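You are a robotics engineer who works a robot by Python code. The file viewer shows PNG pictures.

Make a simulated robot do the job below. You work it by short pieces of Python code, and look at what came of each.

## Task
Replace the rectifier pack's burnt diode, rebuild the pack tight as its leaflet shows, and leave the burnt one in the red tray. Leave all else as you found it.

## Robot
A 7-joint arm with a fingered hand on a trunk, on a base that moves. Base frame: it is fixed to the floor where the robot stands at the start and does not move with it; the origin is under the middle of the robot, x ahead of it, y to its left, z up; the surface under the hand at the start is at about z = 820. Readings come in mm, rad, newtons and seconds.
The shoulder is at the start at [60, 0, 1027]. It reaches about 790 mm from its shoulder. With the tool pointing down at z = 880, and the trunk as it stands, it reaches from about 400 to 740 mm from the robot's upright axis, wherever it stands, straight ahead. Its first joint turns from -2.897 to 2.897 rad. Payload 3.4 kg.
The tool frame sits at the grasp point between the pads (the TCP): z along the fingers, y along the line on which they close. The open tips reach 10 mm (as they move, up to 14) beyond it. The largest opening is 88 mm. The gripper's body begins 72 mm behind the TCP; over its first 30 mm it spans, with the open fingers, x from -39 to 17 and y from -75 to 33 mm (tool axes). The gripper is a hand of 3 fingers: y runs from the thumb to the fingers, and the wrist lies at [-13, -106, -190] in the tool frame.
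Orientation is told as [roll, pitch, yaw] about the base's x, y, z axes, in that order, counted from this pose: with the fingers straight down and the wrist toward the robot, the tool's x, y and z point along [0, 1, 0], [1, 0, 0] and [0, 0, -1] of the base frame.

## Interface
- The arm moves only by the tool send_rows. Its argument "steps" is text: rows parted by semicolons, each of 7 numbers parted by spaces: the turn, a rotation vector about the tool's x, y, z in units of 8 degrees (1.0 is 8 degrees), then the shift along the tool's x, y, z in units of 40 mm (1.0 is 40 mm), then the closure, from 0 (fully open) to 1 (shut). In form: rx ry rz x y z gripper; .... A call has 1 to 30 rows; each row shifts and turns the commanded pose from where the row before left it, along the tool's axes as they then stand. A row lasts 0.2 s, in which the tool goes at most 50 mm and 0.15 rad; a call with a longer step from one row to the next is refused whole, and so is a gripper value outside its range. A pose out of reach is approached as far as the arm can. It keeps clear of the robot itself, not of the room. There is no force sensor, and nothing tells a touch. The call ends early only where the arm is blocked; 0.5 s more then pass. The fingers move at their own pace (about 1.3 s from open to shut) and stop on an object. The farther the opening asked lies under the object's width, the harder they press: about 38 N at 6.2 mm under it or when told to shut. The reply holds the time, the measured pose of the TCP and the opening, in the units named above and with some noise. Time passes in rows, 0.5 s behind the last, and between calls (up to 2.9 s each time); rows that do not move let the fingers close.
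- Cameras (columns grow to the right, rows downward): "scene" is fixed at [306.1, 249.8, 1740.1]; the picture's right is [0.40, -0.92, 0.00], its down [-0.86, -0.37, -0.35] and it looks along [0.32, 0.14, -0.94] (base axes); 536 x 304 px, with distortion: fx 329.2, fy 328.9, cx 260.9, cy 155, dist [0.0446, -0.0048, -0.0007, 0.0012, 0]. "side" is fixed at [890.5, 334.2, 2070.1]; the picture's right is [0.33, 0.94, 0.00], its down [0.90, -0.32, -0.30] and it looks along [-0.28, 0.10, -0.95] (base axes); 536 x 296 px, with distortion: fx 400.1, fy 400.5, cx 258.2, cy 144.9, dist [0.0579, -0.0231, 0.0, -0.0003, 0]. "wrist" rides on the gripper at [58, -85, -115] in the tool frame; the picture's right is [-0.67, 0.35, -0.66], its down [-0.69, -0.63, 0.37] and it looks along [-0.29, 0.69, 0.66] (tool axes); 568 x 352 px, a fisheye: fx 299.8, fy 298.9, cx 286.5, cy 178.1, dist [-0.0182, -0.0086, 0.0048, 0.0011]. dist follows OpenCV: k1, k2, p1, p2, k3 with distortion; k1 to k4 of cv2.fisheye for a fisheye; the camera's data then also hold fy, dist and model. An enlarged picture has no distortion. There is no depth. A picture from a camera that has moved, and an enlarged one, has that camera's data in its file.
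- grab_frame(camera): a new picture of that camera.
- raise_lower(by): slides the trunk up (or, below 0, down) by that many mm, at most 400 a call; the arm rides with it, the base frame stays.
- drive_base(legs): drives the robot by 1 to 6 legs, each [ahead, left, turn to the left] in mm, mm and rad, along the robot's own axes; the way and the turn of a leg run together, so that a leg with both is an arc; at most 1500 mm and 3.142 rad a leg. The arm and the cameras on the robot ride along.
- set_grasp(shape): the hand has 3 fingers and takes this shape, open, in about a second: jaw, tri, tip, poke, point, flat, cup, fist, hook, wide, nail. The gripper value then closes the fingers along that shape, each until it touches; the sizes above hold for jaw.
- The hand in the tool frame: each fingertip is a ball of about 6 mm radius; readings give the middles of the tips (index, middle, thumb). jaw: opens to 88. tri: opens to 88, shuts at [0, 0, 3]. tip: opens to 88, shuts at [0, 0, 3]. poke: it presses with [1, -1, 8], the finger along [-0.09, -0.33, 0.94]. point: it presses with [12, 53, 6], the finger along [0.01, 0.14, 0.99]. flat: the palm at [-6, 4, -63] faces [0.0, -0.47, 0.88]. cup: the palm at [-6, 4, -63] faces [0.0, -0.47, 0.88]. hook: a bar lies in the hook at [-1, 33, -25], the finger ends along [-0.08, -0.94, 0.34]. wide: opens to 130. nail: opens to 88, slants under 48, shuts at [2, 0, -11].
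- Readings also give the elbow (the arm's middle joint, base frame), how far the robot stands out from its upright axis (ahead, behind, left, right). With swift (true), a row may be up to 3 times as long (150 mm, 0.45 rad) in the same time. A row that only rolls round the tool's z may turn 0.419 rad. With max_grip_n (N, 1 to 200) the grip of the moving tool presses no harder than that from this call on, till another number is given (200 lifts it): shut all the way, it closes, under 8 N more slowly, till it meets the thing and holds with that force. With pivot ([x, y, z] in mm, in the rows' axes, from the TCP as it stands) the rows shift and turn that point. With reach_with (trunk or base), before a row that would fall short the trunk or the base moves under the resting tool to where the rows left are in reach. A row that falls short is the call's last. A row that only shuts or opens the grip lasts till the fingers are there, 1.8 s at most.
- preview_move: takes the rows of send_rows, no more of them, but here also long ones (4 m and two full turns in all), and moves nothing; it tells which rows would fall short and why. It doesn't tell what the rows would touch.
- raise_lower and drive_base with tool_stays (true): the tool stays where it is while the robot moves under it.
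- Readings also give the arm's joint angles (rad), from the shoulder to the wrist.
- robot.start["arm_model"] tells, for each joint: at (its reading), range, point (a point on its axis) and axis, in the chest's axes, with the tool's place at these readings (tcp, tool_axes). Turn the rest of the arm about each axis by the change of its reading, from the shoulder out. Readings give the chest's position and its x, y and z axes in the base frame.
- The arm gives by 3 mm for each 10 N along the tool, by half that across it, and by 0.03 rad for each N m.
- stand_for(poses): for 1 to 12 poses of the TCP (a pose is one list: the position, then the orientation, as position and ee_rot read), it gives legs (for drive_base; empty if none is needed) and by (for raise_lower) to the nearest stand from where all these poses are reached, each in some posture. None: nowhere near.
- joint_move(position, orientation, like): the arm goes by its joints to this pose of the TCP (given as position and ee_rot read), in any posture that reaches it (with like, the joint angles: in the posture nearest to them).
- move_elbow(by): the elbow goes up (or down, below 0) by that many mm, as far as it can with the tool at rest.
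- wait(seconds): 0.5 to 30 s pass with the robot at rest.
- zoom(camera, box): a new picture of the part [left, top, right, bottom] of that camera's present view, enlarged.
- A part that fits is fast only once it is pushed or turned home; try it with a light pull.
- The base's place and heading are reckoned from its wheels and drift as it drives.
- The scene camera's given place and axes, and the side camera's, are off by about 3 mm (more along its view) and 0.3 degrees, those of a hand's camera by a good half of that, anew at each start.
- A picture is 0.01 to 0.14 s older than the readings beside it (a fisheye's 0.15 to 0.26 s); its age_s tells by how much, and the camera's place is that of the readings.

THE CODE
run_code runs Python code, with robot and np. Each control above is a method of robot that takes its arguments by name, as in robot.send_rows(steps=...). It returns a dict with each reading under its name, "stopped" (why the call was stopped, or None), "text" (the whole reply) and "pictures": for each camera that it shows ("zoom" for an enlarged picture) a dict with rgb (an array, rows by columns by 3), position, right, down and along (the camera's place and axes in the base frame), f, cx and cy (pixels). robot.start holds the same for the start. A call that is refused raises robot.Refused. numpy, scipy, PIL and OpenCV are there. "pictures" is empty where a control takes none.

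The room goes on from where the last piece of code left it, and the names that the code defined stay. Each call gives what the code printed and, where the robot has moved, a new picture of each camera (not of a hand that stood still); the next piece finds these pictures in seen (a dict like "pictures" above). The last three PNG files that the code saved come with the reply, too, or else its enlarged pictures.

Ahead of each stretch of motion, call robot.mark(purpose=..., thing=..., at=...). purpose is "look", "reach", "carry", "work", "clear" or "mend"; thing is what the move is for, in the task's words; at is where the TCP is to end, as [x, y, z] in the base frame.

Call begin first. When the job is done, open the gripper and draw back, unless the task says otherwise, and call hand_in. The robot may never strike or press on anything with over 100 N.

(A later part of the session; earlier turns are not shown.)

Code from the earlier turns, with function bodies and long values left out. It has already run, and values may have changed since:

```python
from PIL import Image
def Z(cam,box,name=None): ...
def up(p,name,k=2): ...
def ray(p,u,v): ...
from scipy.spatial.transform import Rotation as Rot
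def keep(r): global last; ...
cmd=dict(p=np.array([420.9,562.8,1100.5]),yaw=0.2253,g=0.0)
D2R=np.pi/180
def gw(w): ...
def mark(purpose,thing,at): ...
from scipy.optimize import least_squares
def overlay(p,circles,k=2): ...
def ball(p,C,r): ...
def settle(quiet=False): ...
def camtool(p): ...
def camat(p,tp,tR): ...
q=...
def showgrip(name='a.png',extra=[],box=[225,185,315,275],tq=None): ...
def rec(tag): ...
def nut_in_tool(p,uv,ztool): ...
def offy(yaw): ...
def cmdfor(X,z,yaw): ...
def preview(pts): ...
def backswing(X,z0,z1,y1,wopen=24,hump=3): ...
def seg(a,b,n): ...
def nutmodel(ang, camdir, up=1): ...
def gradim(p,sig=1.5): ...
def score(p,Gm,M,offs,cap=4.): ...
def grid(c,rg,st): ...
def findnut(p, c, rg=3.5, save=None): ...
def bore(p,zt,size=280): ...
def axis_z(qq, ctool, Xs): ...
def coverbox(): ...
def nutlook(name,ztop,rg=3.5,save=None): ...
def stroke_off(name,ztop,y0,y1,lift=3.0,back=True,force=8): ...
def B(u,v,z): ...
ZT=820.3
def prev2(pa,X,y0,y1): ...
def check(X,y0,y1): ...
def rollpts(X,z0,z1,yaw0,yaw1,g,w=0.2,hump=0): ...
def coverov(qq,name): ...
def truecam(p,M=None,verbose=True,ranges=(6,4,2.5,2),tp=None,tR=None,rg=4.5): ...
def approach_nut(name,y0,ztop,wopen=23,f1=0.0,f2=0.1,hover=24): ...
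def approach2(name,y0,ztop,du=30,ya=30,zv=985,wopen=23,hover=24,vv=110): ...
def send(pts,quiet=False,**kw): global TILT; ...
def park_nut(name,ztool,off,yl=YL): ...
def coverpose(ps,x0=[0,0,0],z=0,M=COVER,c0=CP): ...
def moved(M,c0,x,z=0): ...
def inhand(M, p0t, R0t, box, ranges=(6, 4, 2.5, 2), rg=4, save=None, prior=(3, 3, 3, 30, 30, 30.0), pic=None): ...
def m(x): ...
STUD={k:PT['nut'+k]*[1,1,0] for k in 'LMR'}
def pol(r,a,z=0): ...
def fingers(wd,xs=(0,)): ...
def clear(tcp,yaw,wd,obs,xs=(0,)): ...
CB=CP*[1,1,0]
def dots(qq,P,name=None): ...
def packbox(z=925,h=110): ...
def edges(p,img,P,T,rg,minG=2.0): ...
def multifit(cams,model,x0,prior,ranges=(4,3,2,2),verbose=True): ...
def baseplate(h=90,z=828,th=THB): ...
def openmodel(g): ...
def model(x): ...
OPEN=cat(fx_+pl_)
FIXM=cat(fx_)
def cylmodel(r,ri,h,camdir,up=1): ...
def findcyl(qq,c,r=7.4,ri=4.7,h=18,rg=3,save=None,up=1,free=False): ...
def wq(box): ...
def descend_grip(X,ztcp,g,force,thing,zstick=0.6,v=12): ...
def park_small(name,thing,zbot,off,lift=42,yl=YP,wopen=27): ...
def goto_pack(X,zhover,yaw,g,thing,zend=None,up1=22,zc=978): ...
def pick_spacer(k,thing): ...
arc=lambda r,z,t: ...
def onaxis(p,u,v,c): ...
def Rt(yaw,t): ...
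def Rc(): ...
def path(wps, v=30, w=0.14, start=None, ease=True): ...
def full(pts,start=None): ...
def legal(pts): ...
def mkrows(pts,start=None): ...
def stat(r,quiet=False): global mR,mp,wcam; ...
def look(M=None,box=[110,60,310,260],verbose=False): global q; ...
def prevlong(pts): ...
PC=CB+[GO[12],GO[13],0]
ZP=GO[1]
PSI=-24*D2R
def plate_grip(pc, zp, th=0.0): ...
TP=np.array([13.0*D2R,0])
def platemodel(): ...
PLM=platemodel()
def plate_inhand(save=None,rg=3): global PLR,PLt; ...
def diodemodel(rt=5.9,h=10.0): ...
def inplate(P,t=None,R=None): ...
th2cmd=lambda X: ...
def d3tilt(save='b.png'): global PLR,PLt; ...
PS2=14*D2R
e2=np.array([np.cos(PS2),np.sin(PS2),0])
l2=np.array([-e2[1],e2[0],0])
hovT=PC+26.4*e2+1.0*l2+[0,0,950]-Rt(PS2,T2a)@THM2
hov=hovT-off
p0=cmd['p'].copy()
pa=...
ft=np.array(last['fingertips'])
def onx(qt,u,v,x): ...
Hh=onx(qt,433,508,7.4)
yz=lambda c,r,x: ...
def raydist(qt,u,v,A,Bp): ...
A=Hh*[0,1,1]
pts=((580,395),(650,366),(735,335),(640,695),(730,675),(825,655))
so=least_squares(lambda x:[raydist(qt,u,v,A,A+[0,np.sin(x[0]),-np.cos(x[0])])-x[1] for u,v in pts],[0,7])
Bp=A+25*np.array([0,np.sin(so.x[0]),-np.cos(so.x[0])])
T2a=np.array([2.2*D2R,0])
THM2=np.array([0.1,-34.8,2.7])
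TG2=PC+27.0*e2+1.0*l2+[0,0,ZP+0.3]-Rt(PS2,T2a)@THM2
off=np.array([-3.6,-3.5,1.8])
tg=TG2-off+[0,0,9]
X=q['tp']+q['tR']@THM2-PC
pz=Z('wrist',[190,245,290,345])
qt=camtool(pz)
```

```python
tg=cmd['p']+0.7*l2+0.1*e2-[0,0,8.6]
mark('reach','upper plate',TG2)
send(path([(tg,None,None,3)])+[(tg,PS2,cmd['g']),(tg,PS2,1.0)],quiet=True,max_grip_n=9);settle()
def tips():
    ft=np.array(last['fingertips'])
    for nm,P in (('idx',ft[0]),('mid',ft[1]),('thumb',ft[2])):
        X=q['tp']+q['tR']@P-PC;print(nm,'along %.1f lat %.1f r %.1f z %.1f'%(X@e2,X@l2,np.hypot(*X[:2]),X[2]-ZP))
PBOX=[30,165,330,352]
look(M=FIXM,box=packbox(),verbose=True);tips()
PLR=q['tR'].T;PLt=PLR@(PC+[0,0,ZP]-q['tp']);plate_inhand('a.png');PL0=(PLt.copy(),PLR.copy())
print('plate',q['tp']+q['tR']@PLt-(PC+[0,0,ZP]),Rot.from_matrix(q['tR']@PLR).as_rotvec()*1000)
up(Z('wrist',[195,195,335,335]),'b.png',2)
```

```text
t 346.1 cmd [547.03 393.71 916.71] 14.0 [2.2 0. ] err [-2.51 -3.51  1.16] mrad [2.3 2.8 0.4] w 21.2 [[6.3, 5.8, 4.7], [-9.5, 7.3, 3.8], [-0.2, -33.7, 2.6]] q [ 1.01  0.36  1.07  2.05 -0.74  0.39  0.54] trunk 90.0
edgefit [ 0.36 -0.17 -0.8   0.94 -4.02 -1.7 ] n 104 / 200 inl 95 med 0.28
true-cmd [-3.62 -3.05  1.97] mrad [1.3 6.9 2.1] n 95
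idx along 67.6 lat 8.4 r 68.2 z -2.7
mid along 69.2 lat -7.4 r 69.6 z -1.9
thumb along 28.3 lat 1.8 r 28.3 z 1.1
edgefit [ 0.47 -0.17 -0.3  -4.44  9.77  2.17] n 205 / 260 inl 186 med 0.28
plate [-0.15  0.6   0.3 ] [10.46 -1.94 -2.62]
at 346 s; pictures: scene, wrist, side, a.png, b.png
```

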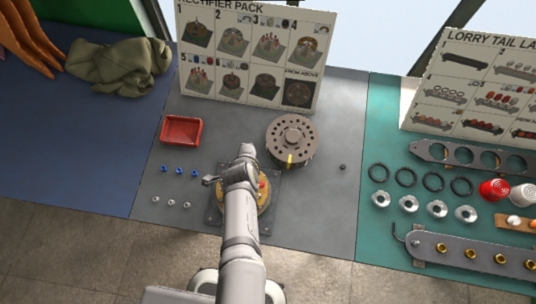

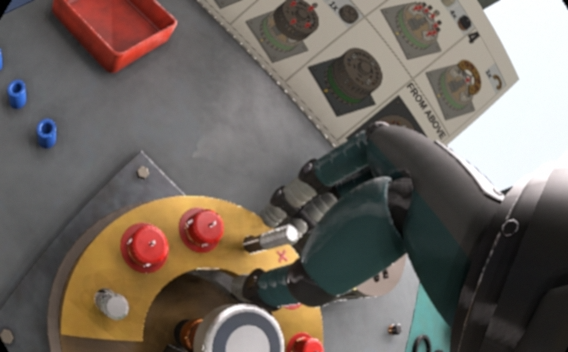

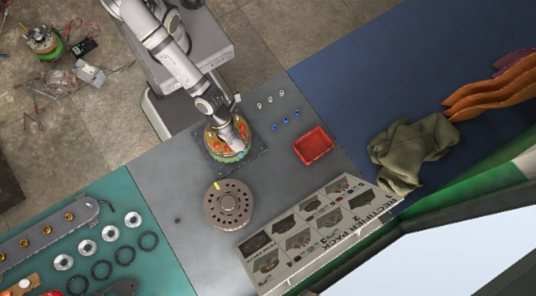

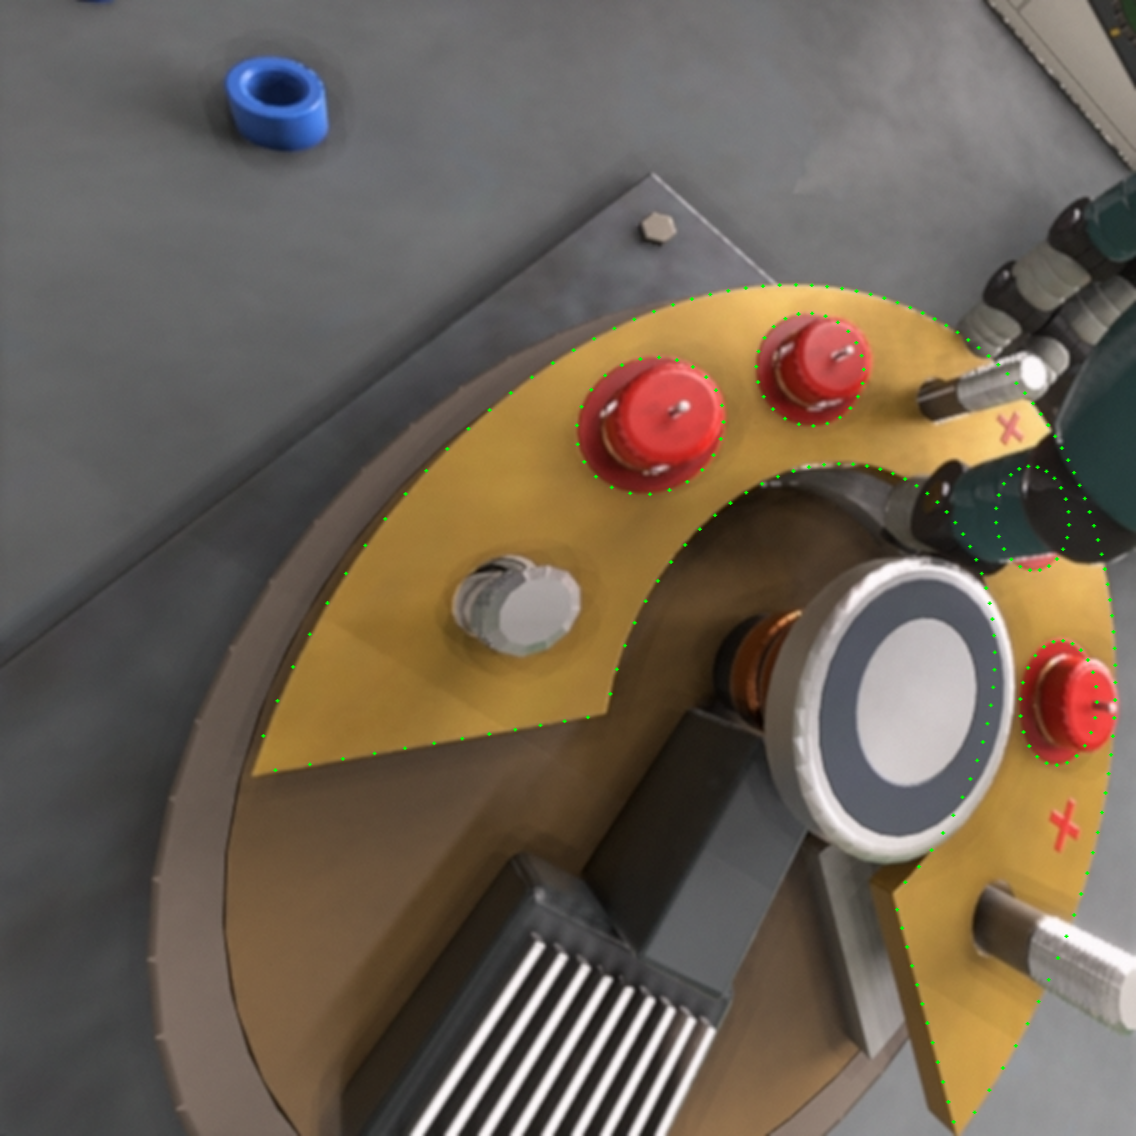

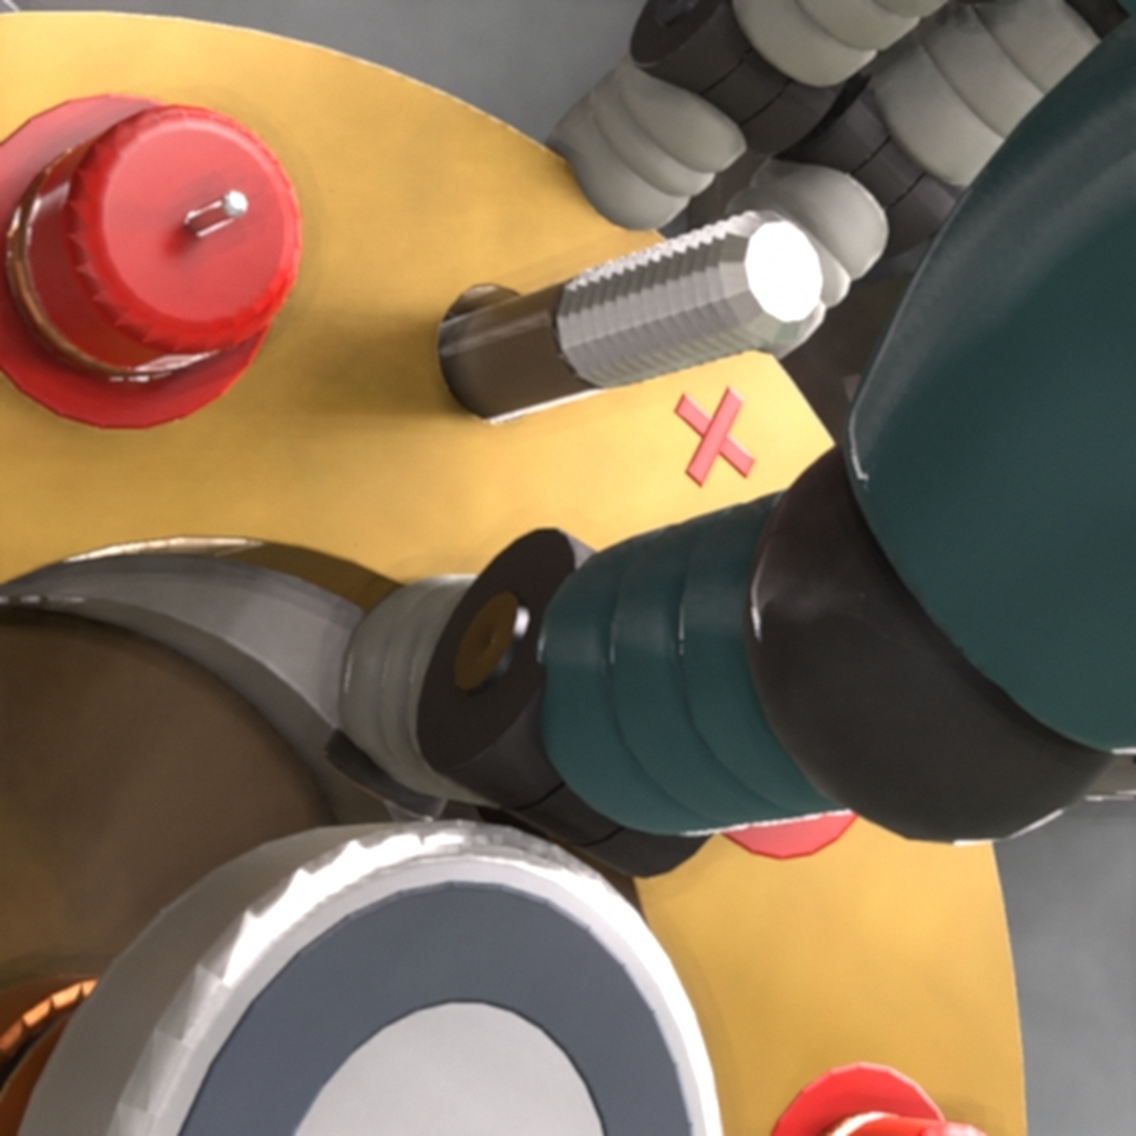

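```python
def platestate(save='a.png',M=None):
    plate_inhand(save);look(M=FIXM if M is None else M,box=packbox())
    X=q['tp']+q['tR']@PLt;rv=Rot.from_matrix(q['tR']@PLR).as_rotvec()*1000
    print('plate',X-(PC+[0,0,ZP]),'mrad',rv);return X,rv
tg=cmd['p']+[0,0,12]
mark('carry','upper plate',B(-25+61,-195,ZT+9))
send(path([(tg,None,None,2.5)]),quiet=True);settle()
platestate();tips()
up(Z('wrist',[195,195,335,335]),'b.png',2)
```

```text
t 348.4 cmd [547.03 393.71 928.71] 14.0 [2.2 0. ] err [-1.92 -4.52  1.19] mrad [1.5 1.7 2.3] w 3.0 [[3.7, -6.1, 0.7], [-10.1, -1.2, 2.3], [0.0, -13.5, 1.0]] q [ 1.07  0.34  1.13  2.04 -0.69  0.42  0.48] trunk 90.0
edgefit [  0.19   0.29   3.9  -64.33 -80.94  19.52] n 81 / 260 inl 59 med 0.48
true-cmd [-3.29 -4.34  1.48] mrad [1.9 6.6 2.4] n 114
plate [-2.87 -0.39  8.01] mrad [-52.48 -84.7  -17.92]
idx along 55.9 lat 4.4 r 56.1 z 13.3
mid along 60.8 lat -9.4 r 61.5 z 11.5
thumb along 48.5 lat 0.7 r 48.5 z 13.3
at 348 s; pictures: scene, wrist, side, a.png, b.png
```

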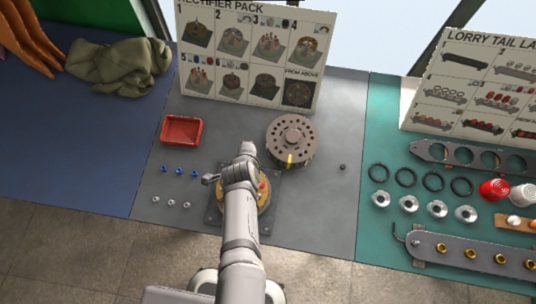

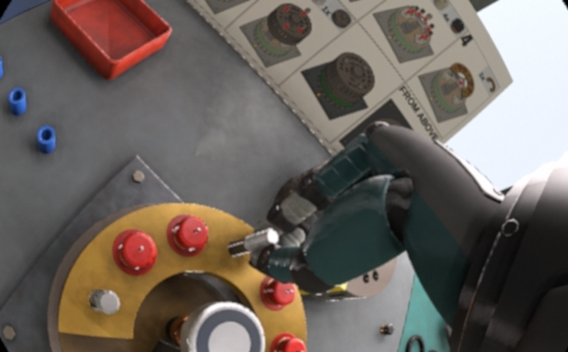

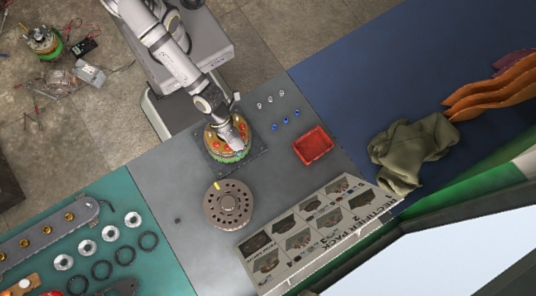

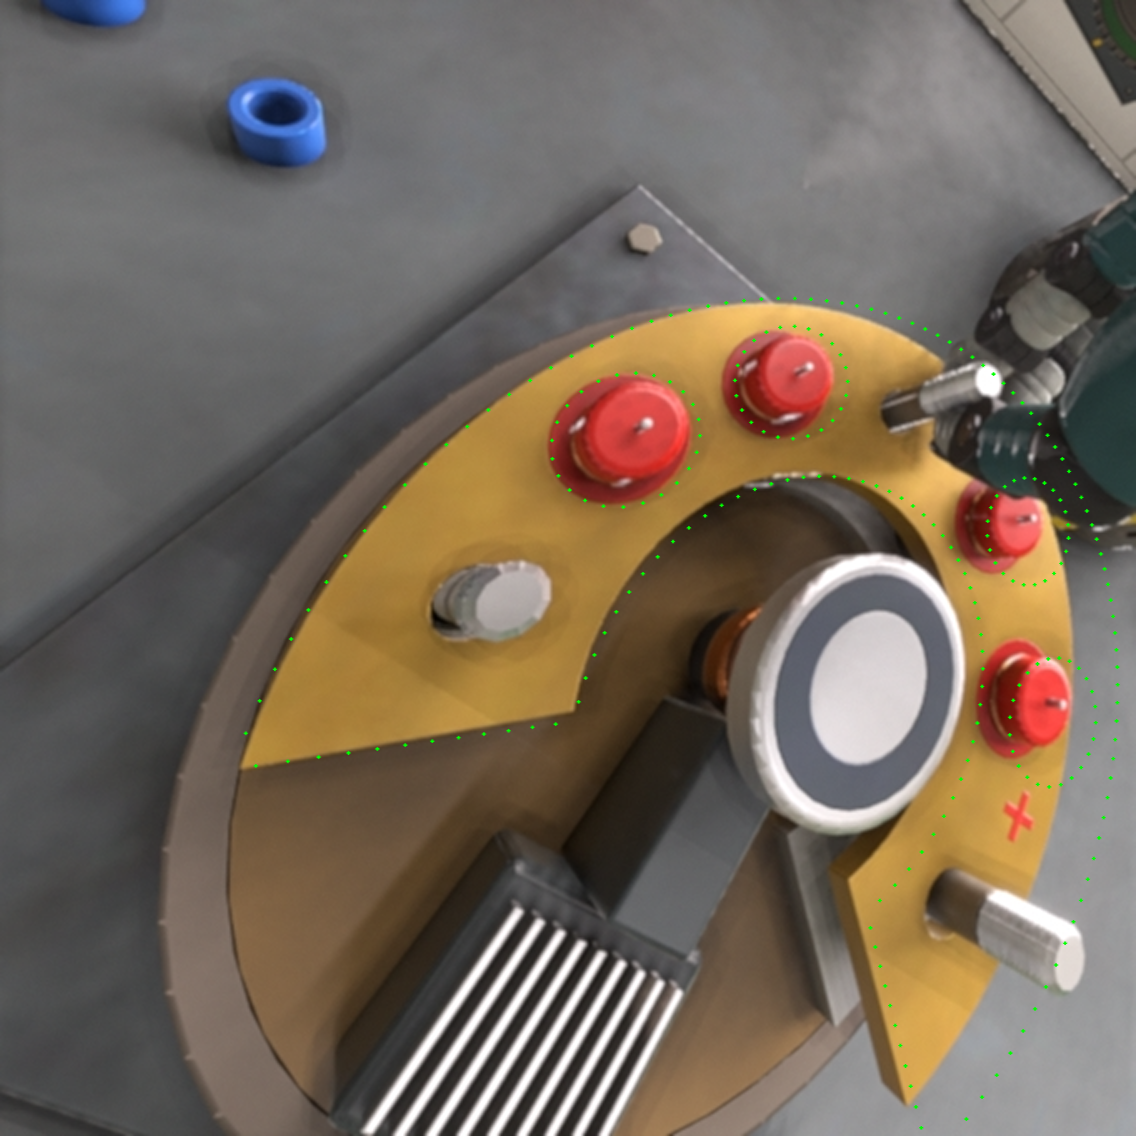

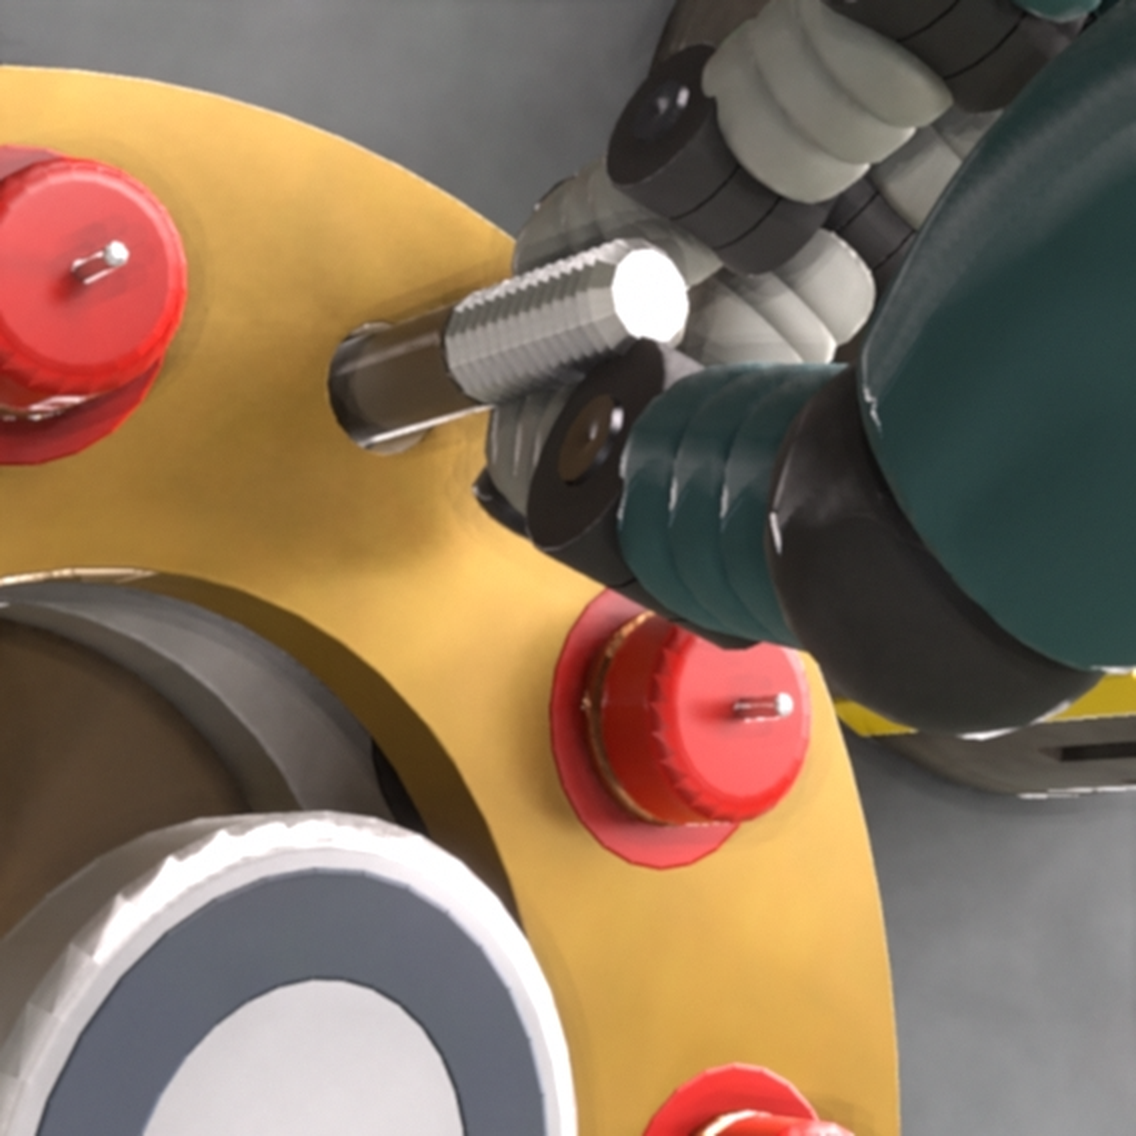

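```python
mark('mend','upper plate',TG2-[0,0,4.3])
tg=cmd['p'].copy()
send([(tg,PS2,gw(58))],quiet=True);settle()
look(M=FIXM,box=packbox());PLR=q['tR'].T;PLt=PLR@(PC+[0,0,ZP]-q['tp'])
platestate();tips()
up(Z('wrist',[195,195,335,335]),'b.png',2)
```

```text
t 350.1 cmd [547.03 393.71 928.71] 14.0 [2.2 0. ] err [-1.84 -4.18  1.19] mrad [1.4 1.6 1.7] w 59.0 [[5.6, 34.8, 3.4], [-9.2, 33.8, 3.6], [-0.2, -35.8, 2.6]] q [ 1.07  0.34  1.13  2.03 -0.69  0.42  0.49] trunk 90.0
true-cmd [-3.35 -3.95  1.45] mrad [1.5 6.5 1.9] n 109
edgefit [-0.42 -0.17 -0.13 -3.53  8.57 -0.55] n 220 / 260 inl 197 med 0.26
true-cmd [-3.35 -3.89  1.46] mrad [1.3 6.  3. ] n 111
plate [-1.45  0.06  0.17] mrad [ 8.98 -1.84  1.27]
idx along 96.7 lat 6.9 r 97.0 z 8.8
mid along 95.8 lat -7.9 r 96.1 z 8.6
thumb along 26.3 lat 0.9 r 26.3 z 12.7
at 350 s; pictures: scene, wrist, side, a.png, b.png
```

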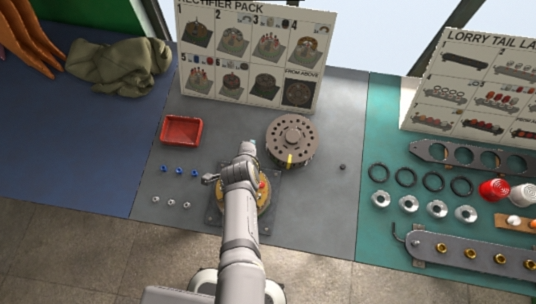

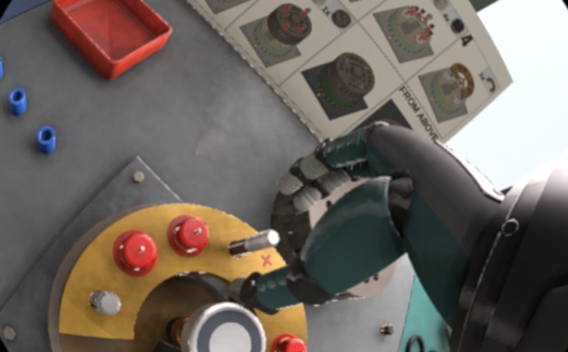

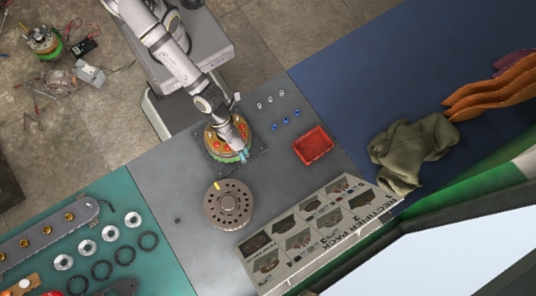

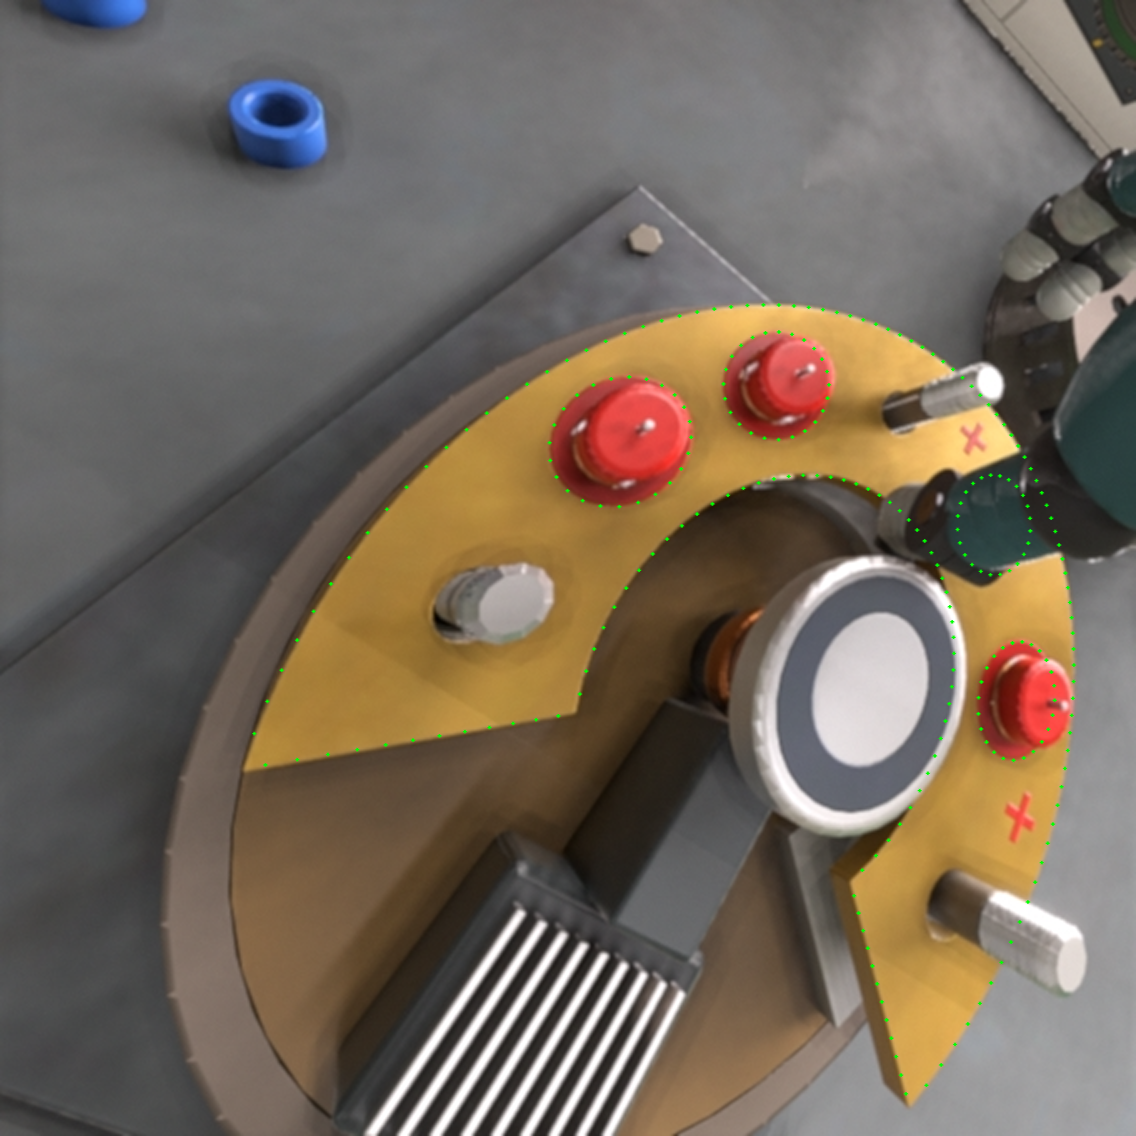

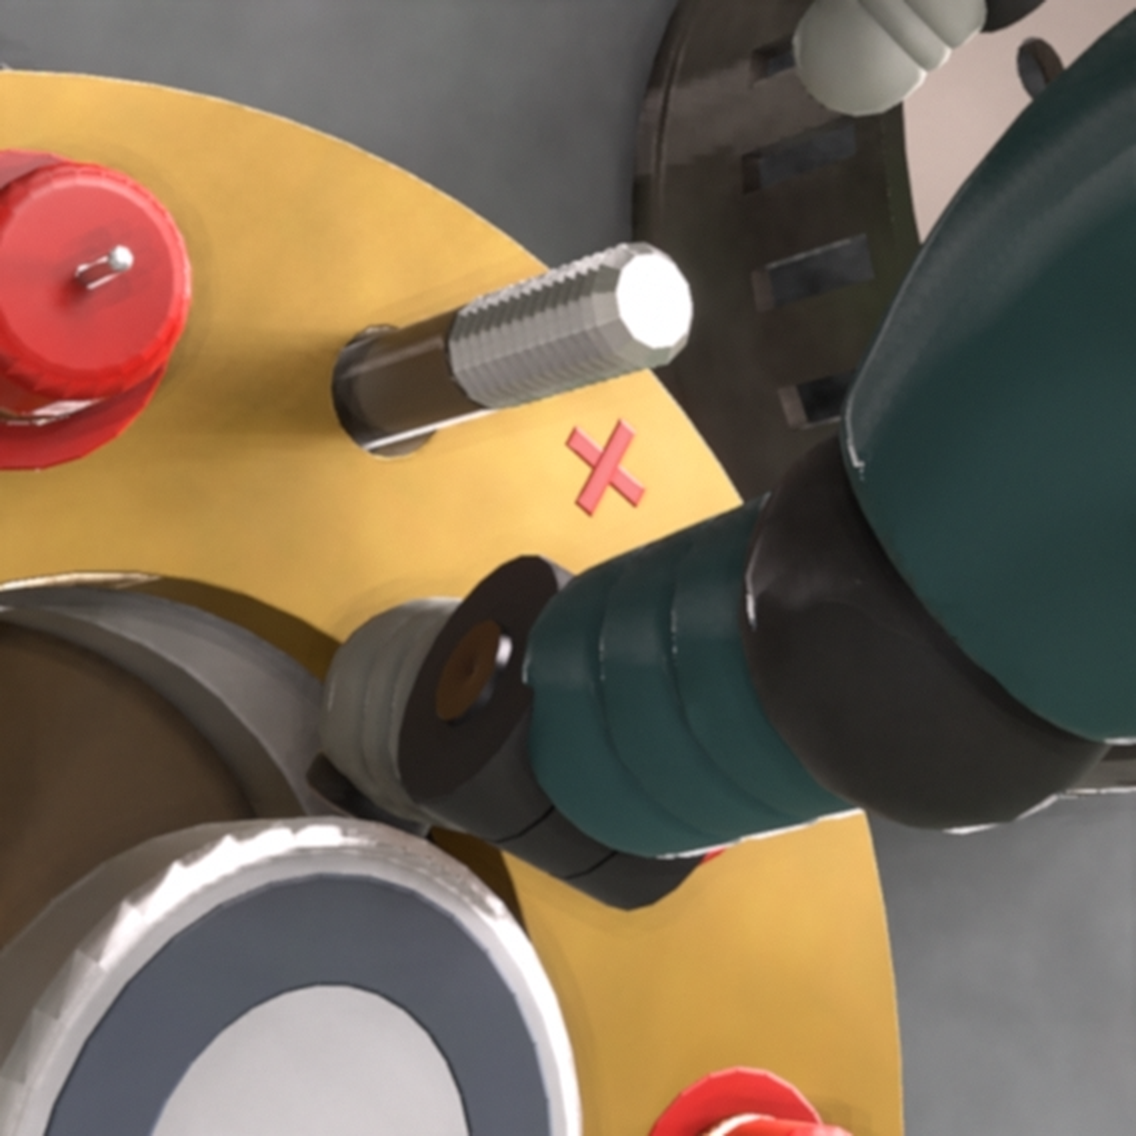

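```python
T2a=np.array([1.3*D2R,0]);THM2=np.array([0.0,-35.3,2.7])
off=np.array([-3.55,-3.4,1.7])
th2cmd=lambda al,la,z,t=T2a:PC+al*e2+la*l2+[0,0,ZP+z]-Rt(PS2,t)@THM2-off
tg=th2cmd(27.0,1.0,-4.0)
mark('reach','upper plate',tg+off)
send(path([(th2cmd(26.3,1.0,4,cmd['t']),None,None,4),(th2cmd(26.4,1.0,0,cmd['t']),None,None,2.5),(tg,None,None,2.5,T2a)])+[(tg,PS2,cmd['g']),(tg,PS2,1.0)],quiet=True,max_grip_n=12);settle()
look(M=FIXM,box=packbox());PLR=q['tR'].T;PLt=PLR@(PC+[0,0,ZP]-q['tp'])
platestate();tips();PL0=(PLt.copy(),PLR.copy())
up(Z('wrist',[195,195,335,335]),'b.png',2)
```

```text
t 354.9 cmd [547.48 393.12 912.65] 14.0 [1.3 0. ] err [-3.45 -4.38  0.04] mrad [1.2 2.8 1.4] w 21.3 [[5.0, 4.7, 3.1], [-9.7, 4.7, 4.2], [-0.3, -35.1, 3.2]] q [ 0.99  0.35  1.03  2.07 -0.76  0.34  0.56] trunk 90.0
true-cmd [-3.54 -3.95  1.19] mrad [0.7 4.8 3.9] n 86
edgefit [-0.02 -0.1  -0.1  -5.19  8.9   4.92] n 207 / 260 inl 174 med 0.27
true-cmd [-3.55 -3.95  1.19] mrad [0.5 4.8 4. ] n 88
plate [-1.09  0.22  0.13] mrad [ 9.59 -2.8  -5.11]
idx along 66.8 lat 5.5 r 67.0 z -5.8
mid along 66.8 lat -9.2 r 67.5 z -7.0
thumb along 27.0 lat 0.0 r 27.0 z -4.9
at 355 s; pictures: scene, wrist, side, a.png, b.png
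```

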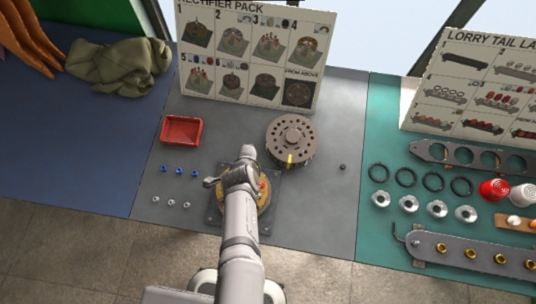

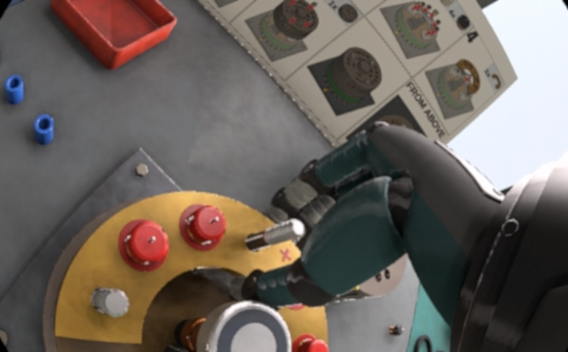

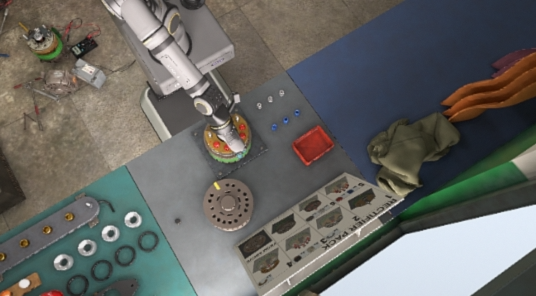

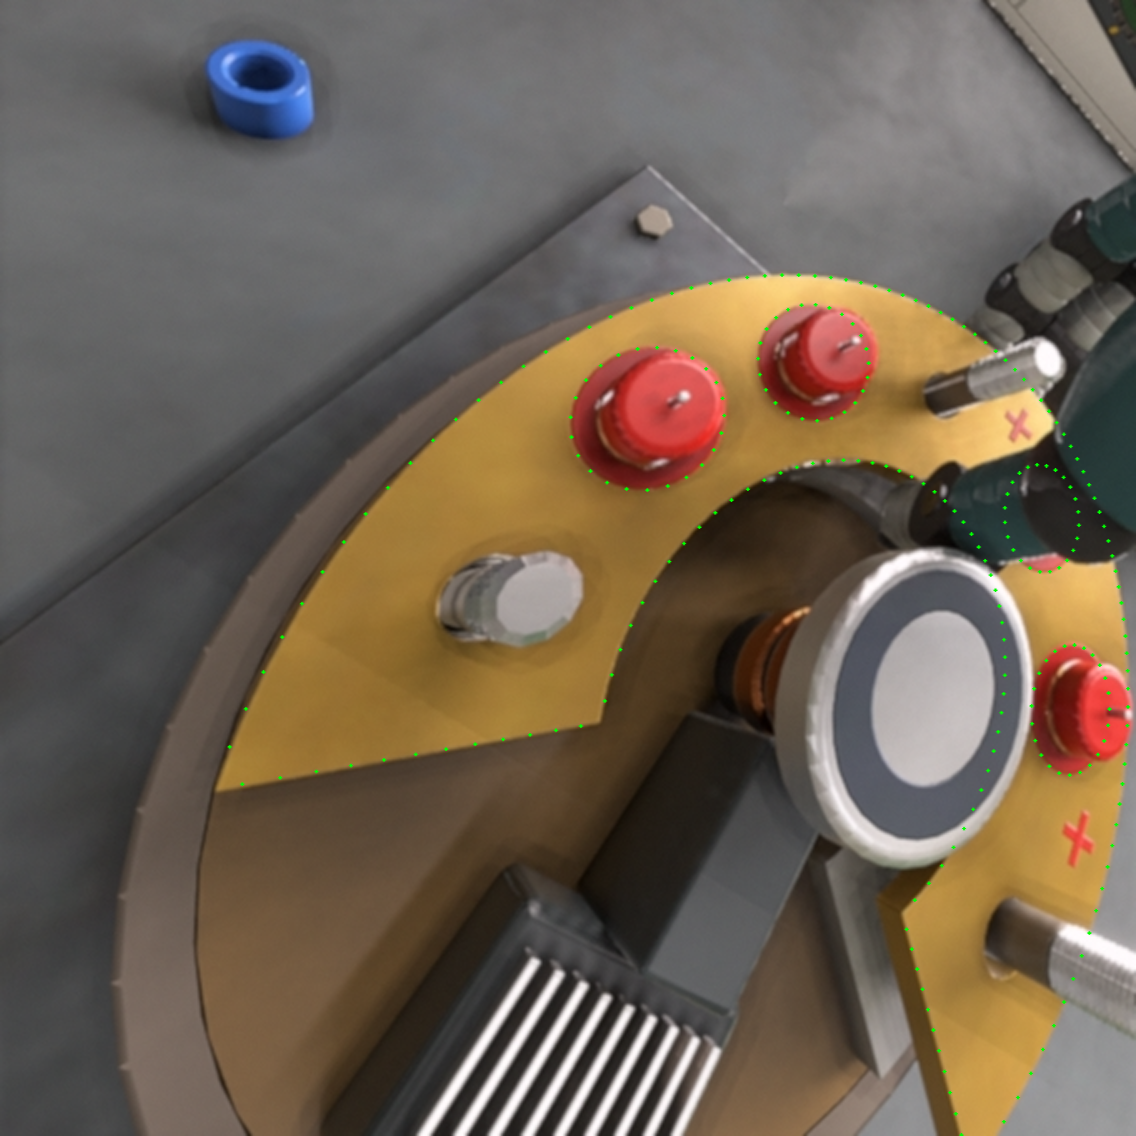

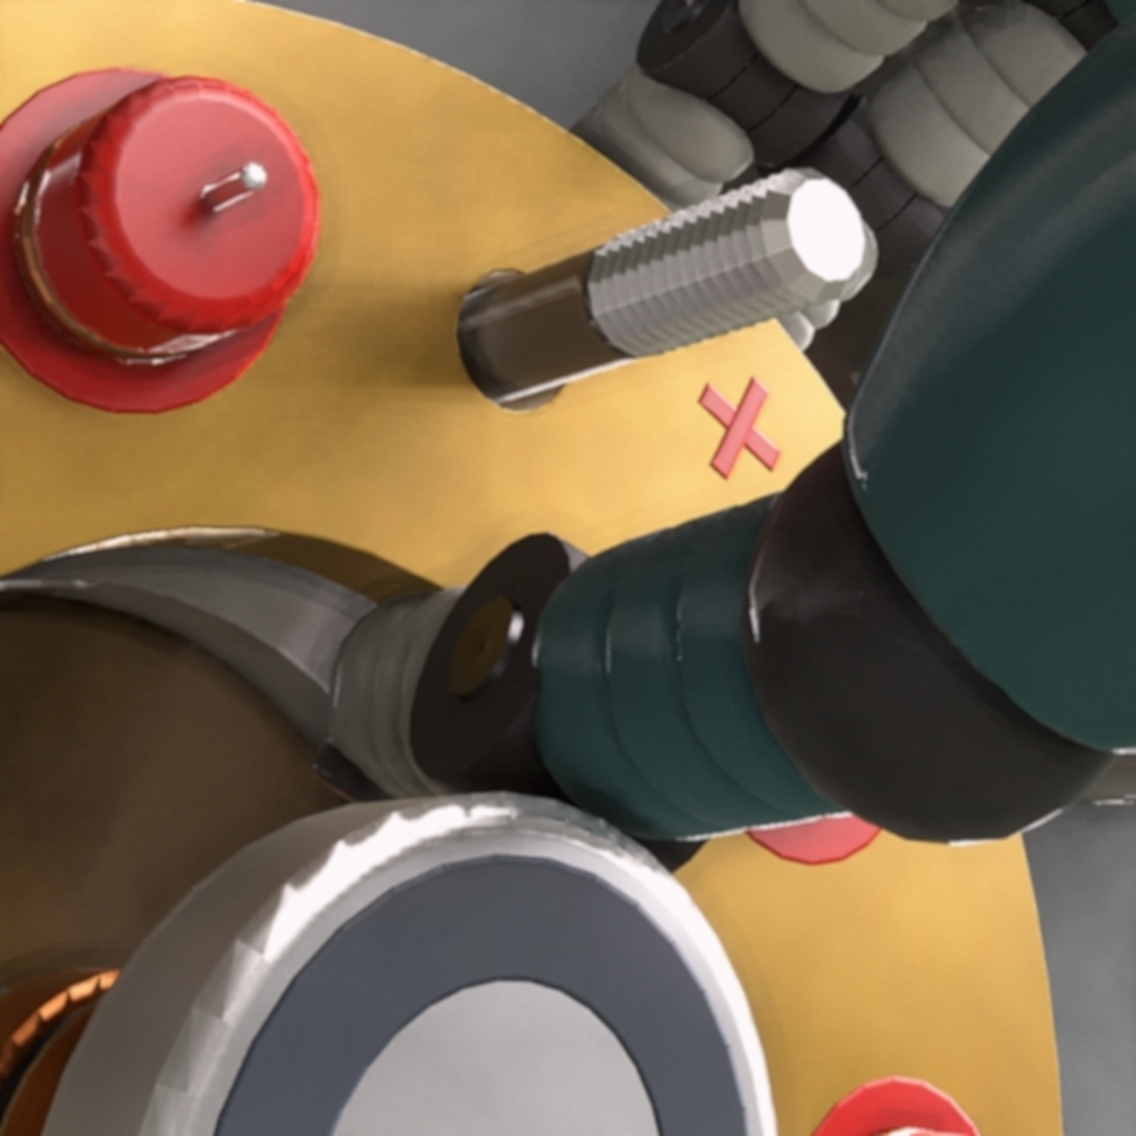

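```python
tg=cmd['p']+[0.6,-0.1,10]
mark('carry','upper plate',B(-25+61,-195,ZT+6))
send(path([(cmd['p']+[0.6,-0.1,2],None,None,2),(tg,None,None,2.5)]),quiet=True);settle()
platestate();tips()
up(Z('wrist',[195,195,335,335]),'b.png',2)
```

```text
t 356.9 cmd [548.08 393.02 922.65] 14.0 [1.3 0. ] err [-3.33 -4.79  0.1 ] mrad [3.7 1.1 2.1] w 21.7 [[3.7, 4.2, 3.5], [-9.7, 4.7, 4.2], [-0.3, -35.1, 3.2]] q [ 1.04  0.33  1.09  2.06 -0.72  0.36  0.51] trunk 90.0
edgefit [ 0.12 -0.73 -0.65 -7.75 16.79  3.69] n 156 / 260 inl 121 med 0.48
true-cmd [-3.8  -3.96  0.89] mrad [2.3 3.5 3.2] n 102
plate [-0.87 -0.33 10.38] mrad [ 29.48  -7.49 -10.03]
idx along 66.6 lat 4.0 r 66.7 z 3.5
mid along 67.1 lat -9.4 r 67.8 z 2.7
thumb along 27.4 lat -0.1 r 27.4 z 4.8
at 357 s; pictures: scene, wrist, side, a.png, b.png
```

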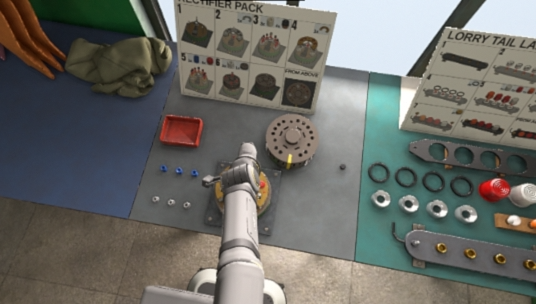

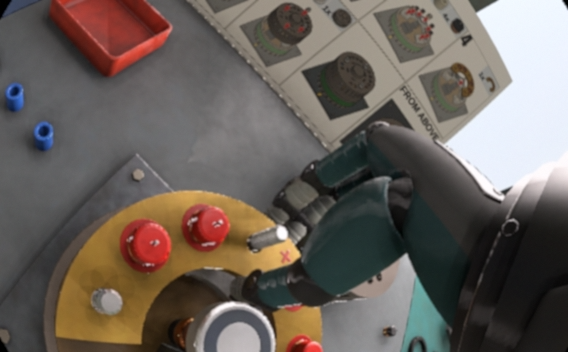

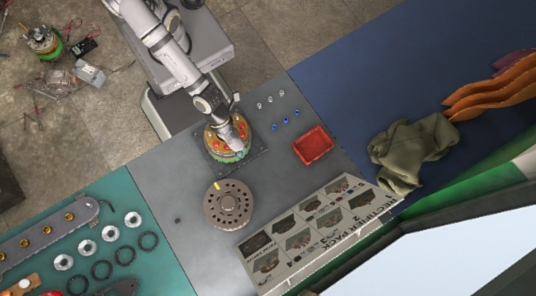

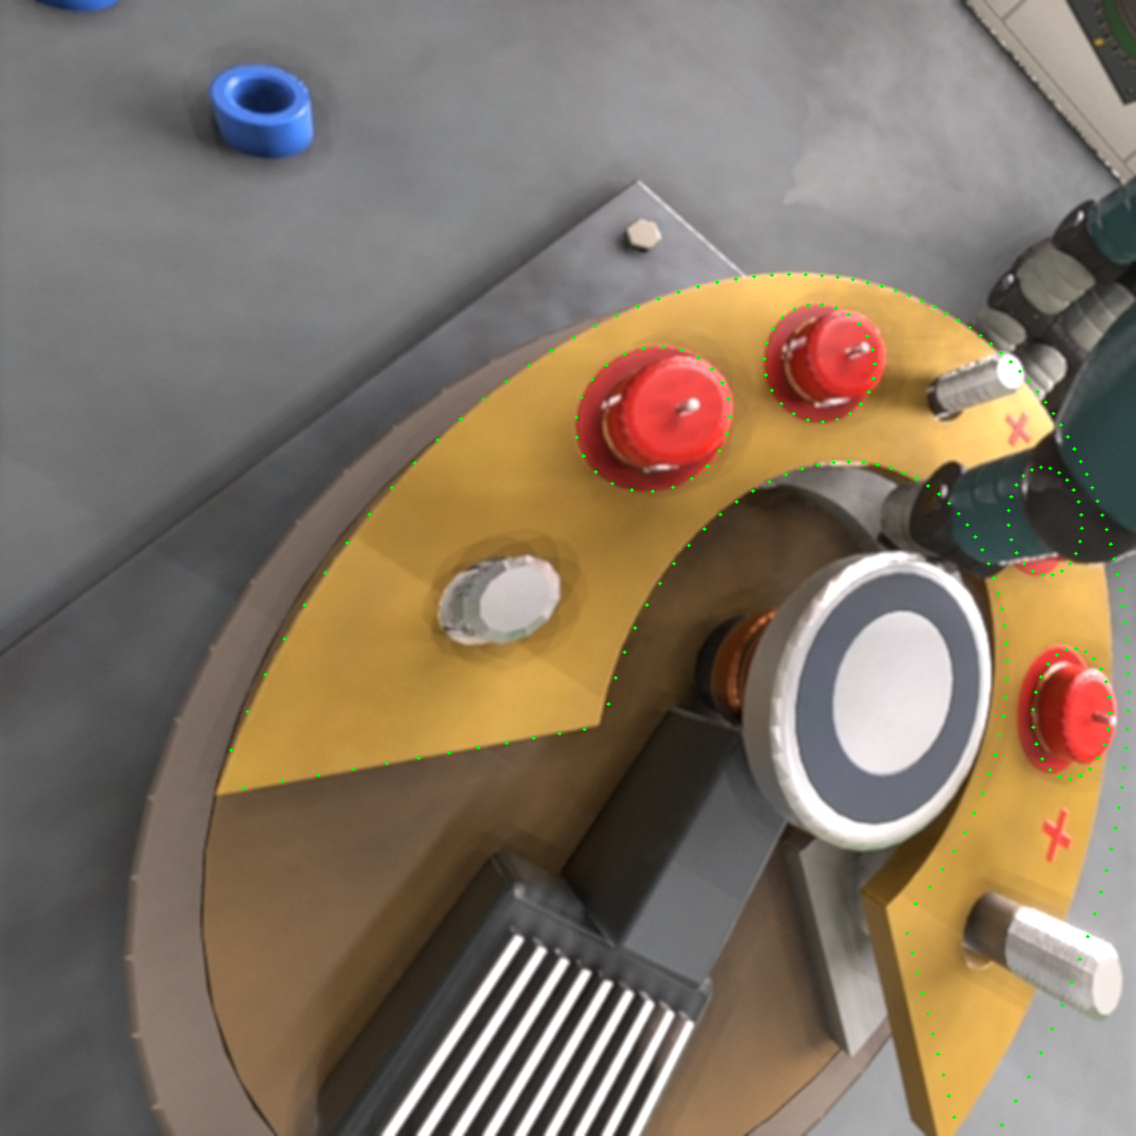

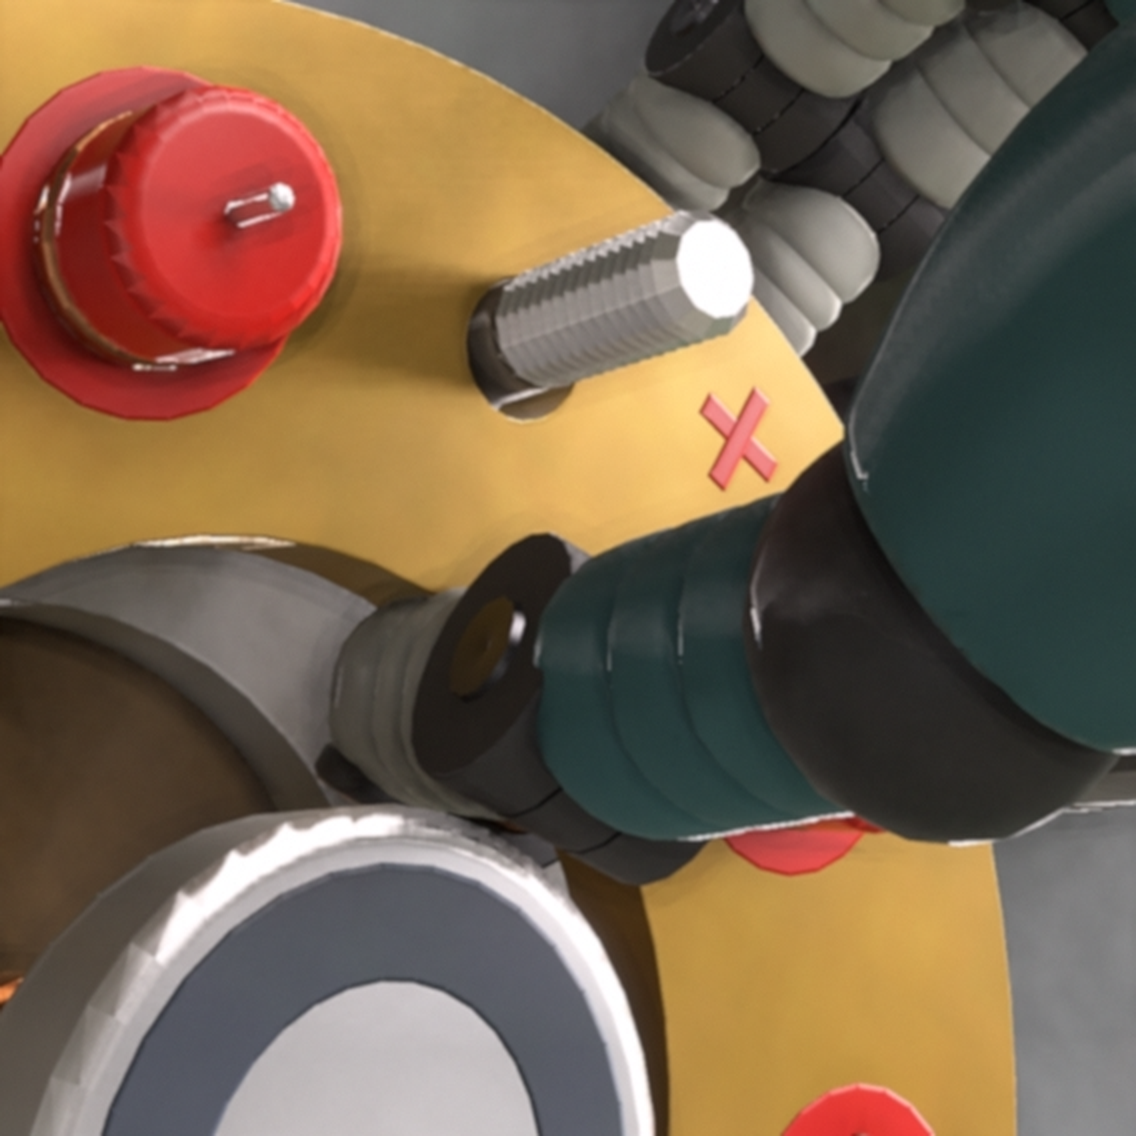

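```python
def plate_inhand(save=None,rg=2.5,wide=True,pic=None):
    global PLt,PLR
    p=pic or Z('wrist',PBOX);qq=camtool(p);Gm=gradim(p,2.0);best=(-1,)
    piv=PLt+PLR@(48*np.array([np.cos(14*D2R),np.sin(14*D2R),0]))
    rs=np.arange(-120,121,20)/1000 if wide else [0]
    for a in rs:
        for b in rs:
            dR=Rot.from_rotvec([a,b,0]).as_matrix();R=dR@PLR;t=piv+dR@(PLt-piv)
            offs=grid([0,0,0],1.0,1.0);offs=np.vstack([offs+[0,0,z] for z in (-1,0,1)])
            s=score(qq,Gm,(PLM[0]@R.T+t,PLM[1]@R.T),offs,cap=3)
            if s.max()>best[0]:best=(s.max(),t+offs[s.argmax()],R)
    _,t,R=best
    PLt,PLR,p=inhand(PLM,t,R,PBOX,save=save,rg=rg,prior=(3,3,3,40,40,40.),pic=p);return PLt,PLR
X,rv=platestate()
R=q['tR']@PLR
for k in 'LMR':
    h=X+R@((STUD[k]-CB)*[1,1,0]);print(k,'hole-stud',(h-STUD[k])[:2],'rise',round(h[2]-ZP,1))
```

```text
edgefit [  0.01   0.26   0.69   9.47 -11.31  -1.37] n 216 / 260 inl 196 med 0.29
true-cmd [-3.81 -3.96  0.87] mrad [2.2 3.7 3.2] n 102
plate [-0.99 -0.22  7.81] mrad [ 84.24 -24.66 -10.04]
L hole-stud [-0.23 -0.  ] rise 10.9
M hole-stud [-0.46 -0.7 ] rise 10.6
R hole-stud [-1.07  0.1 ] rise 3.6
at 357 s; pictures: a.png
```

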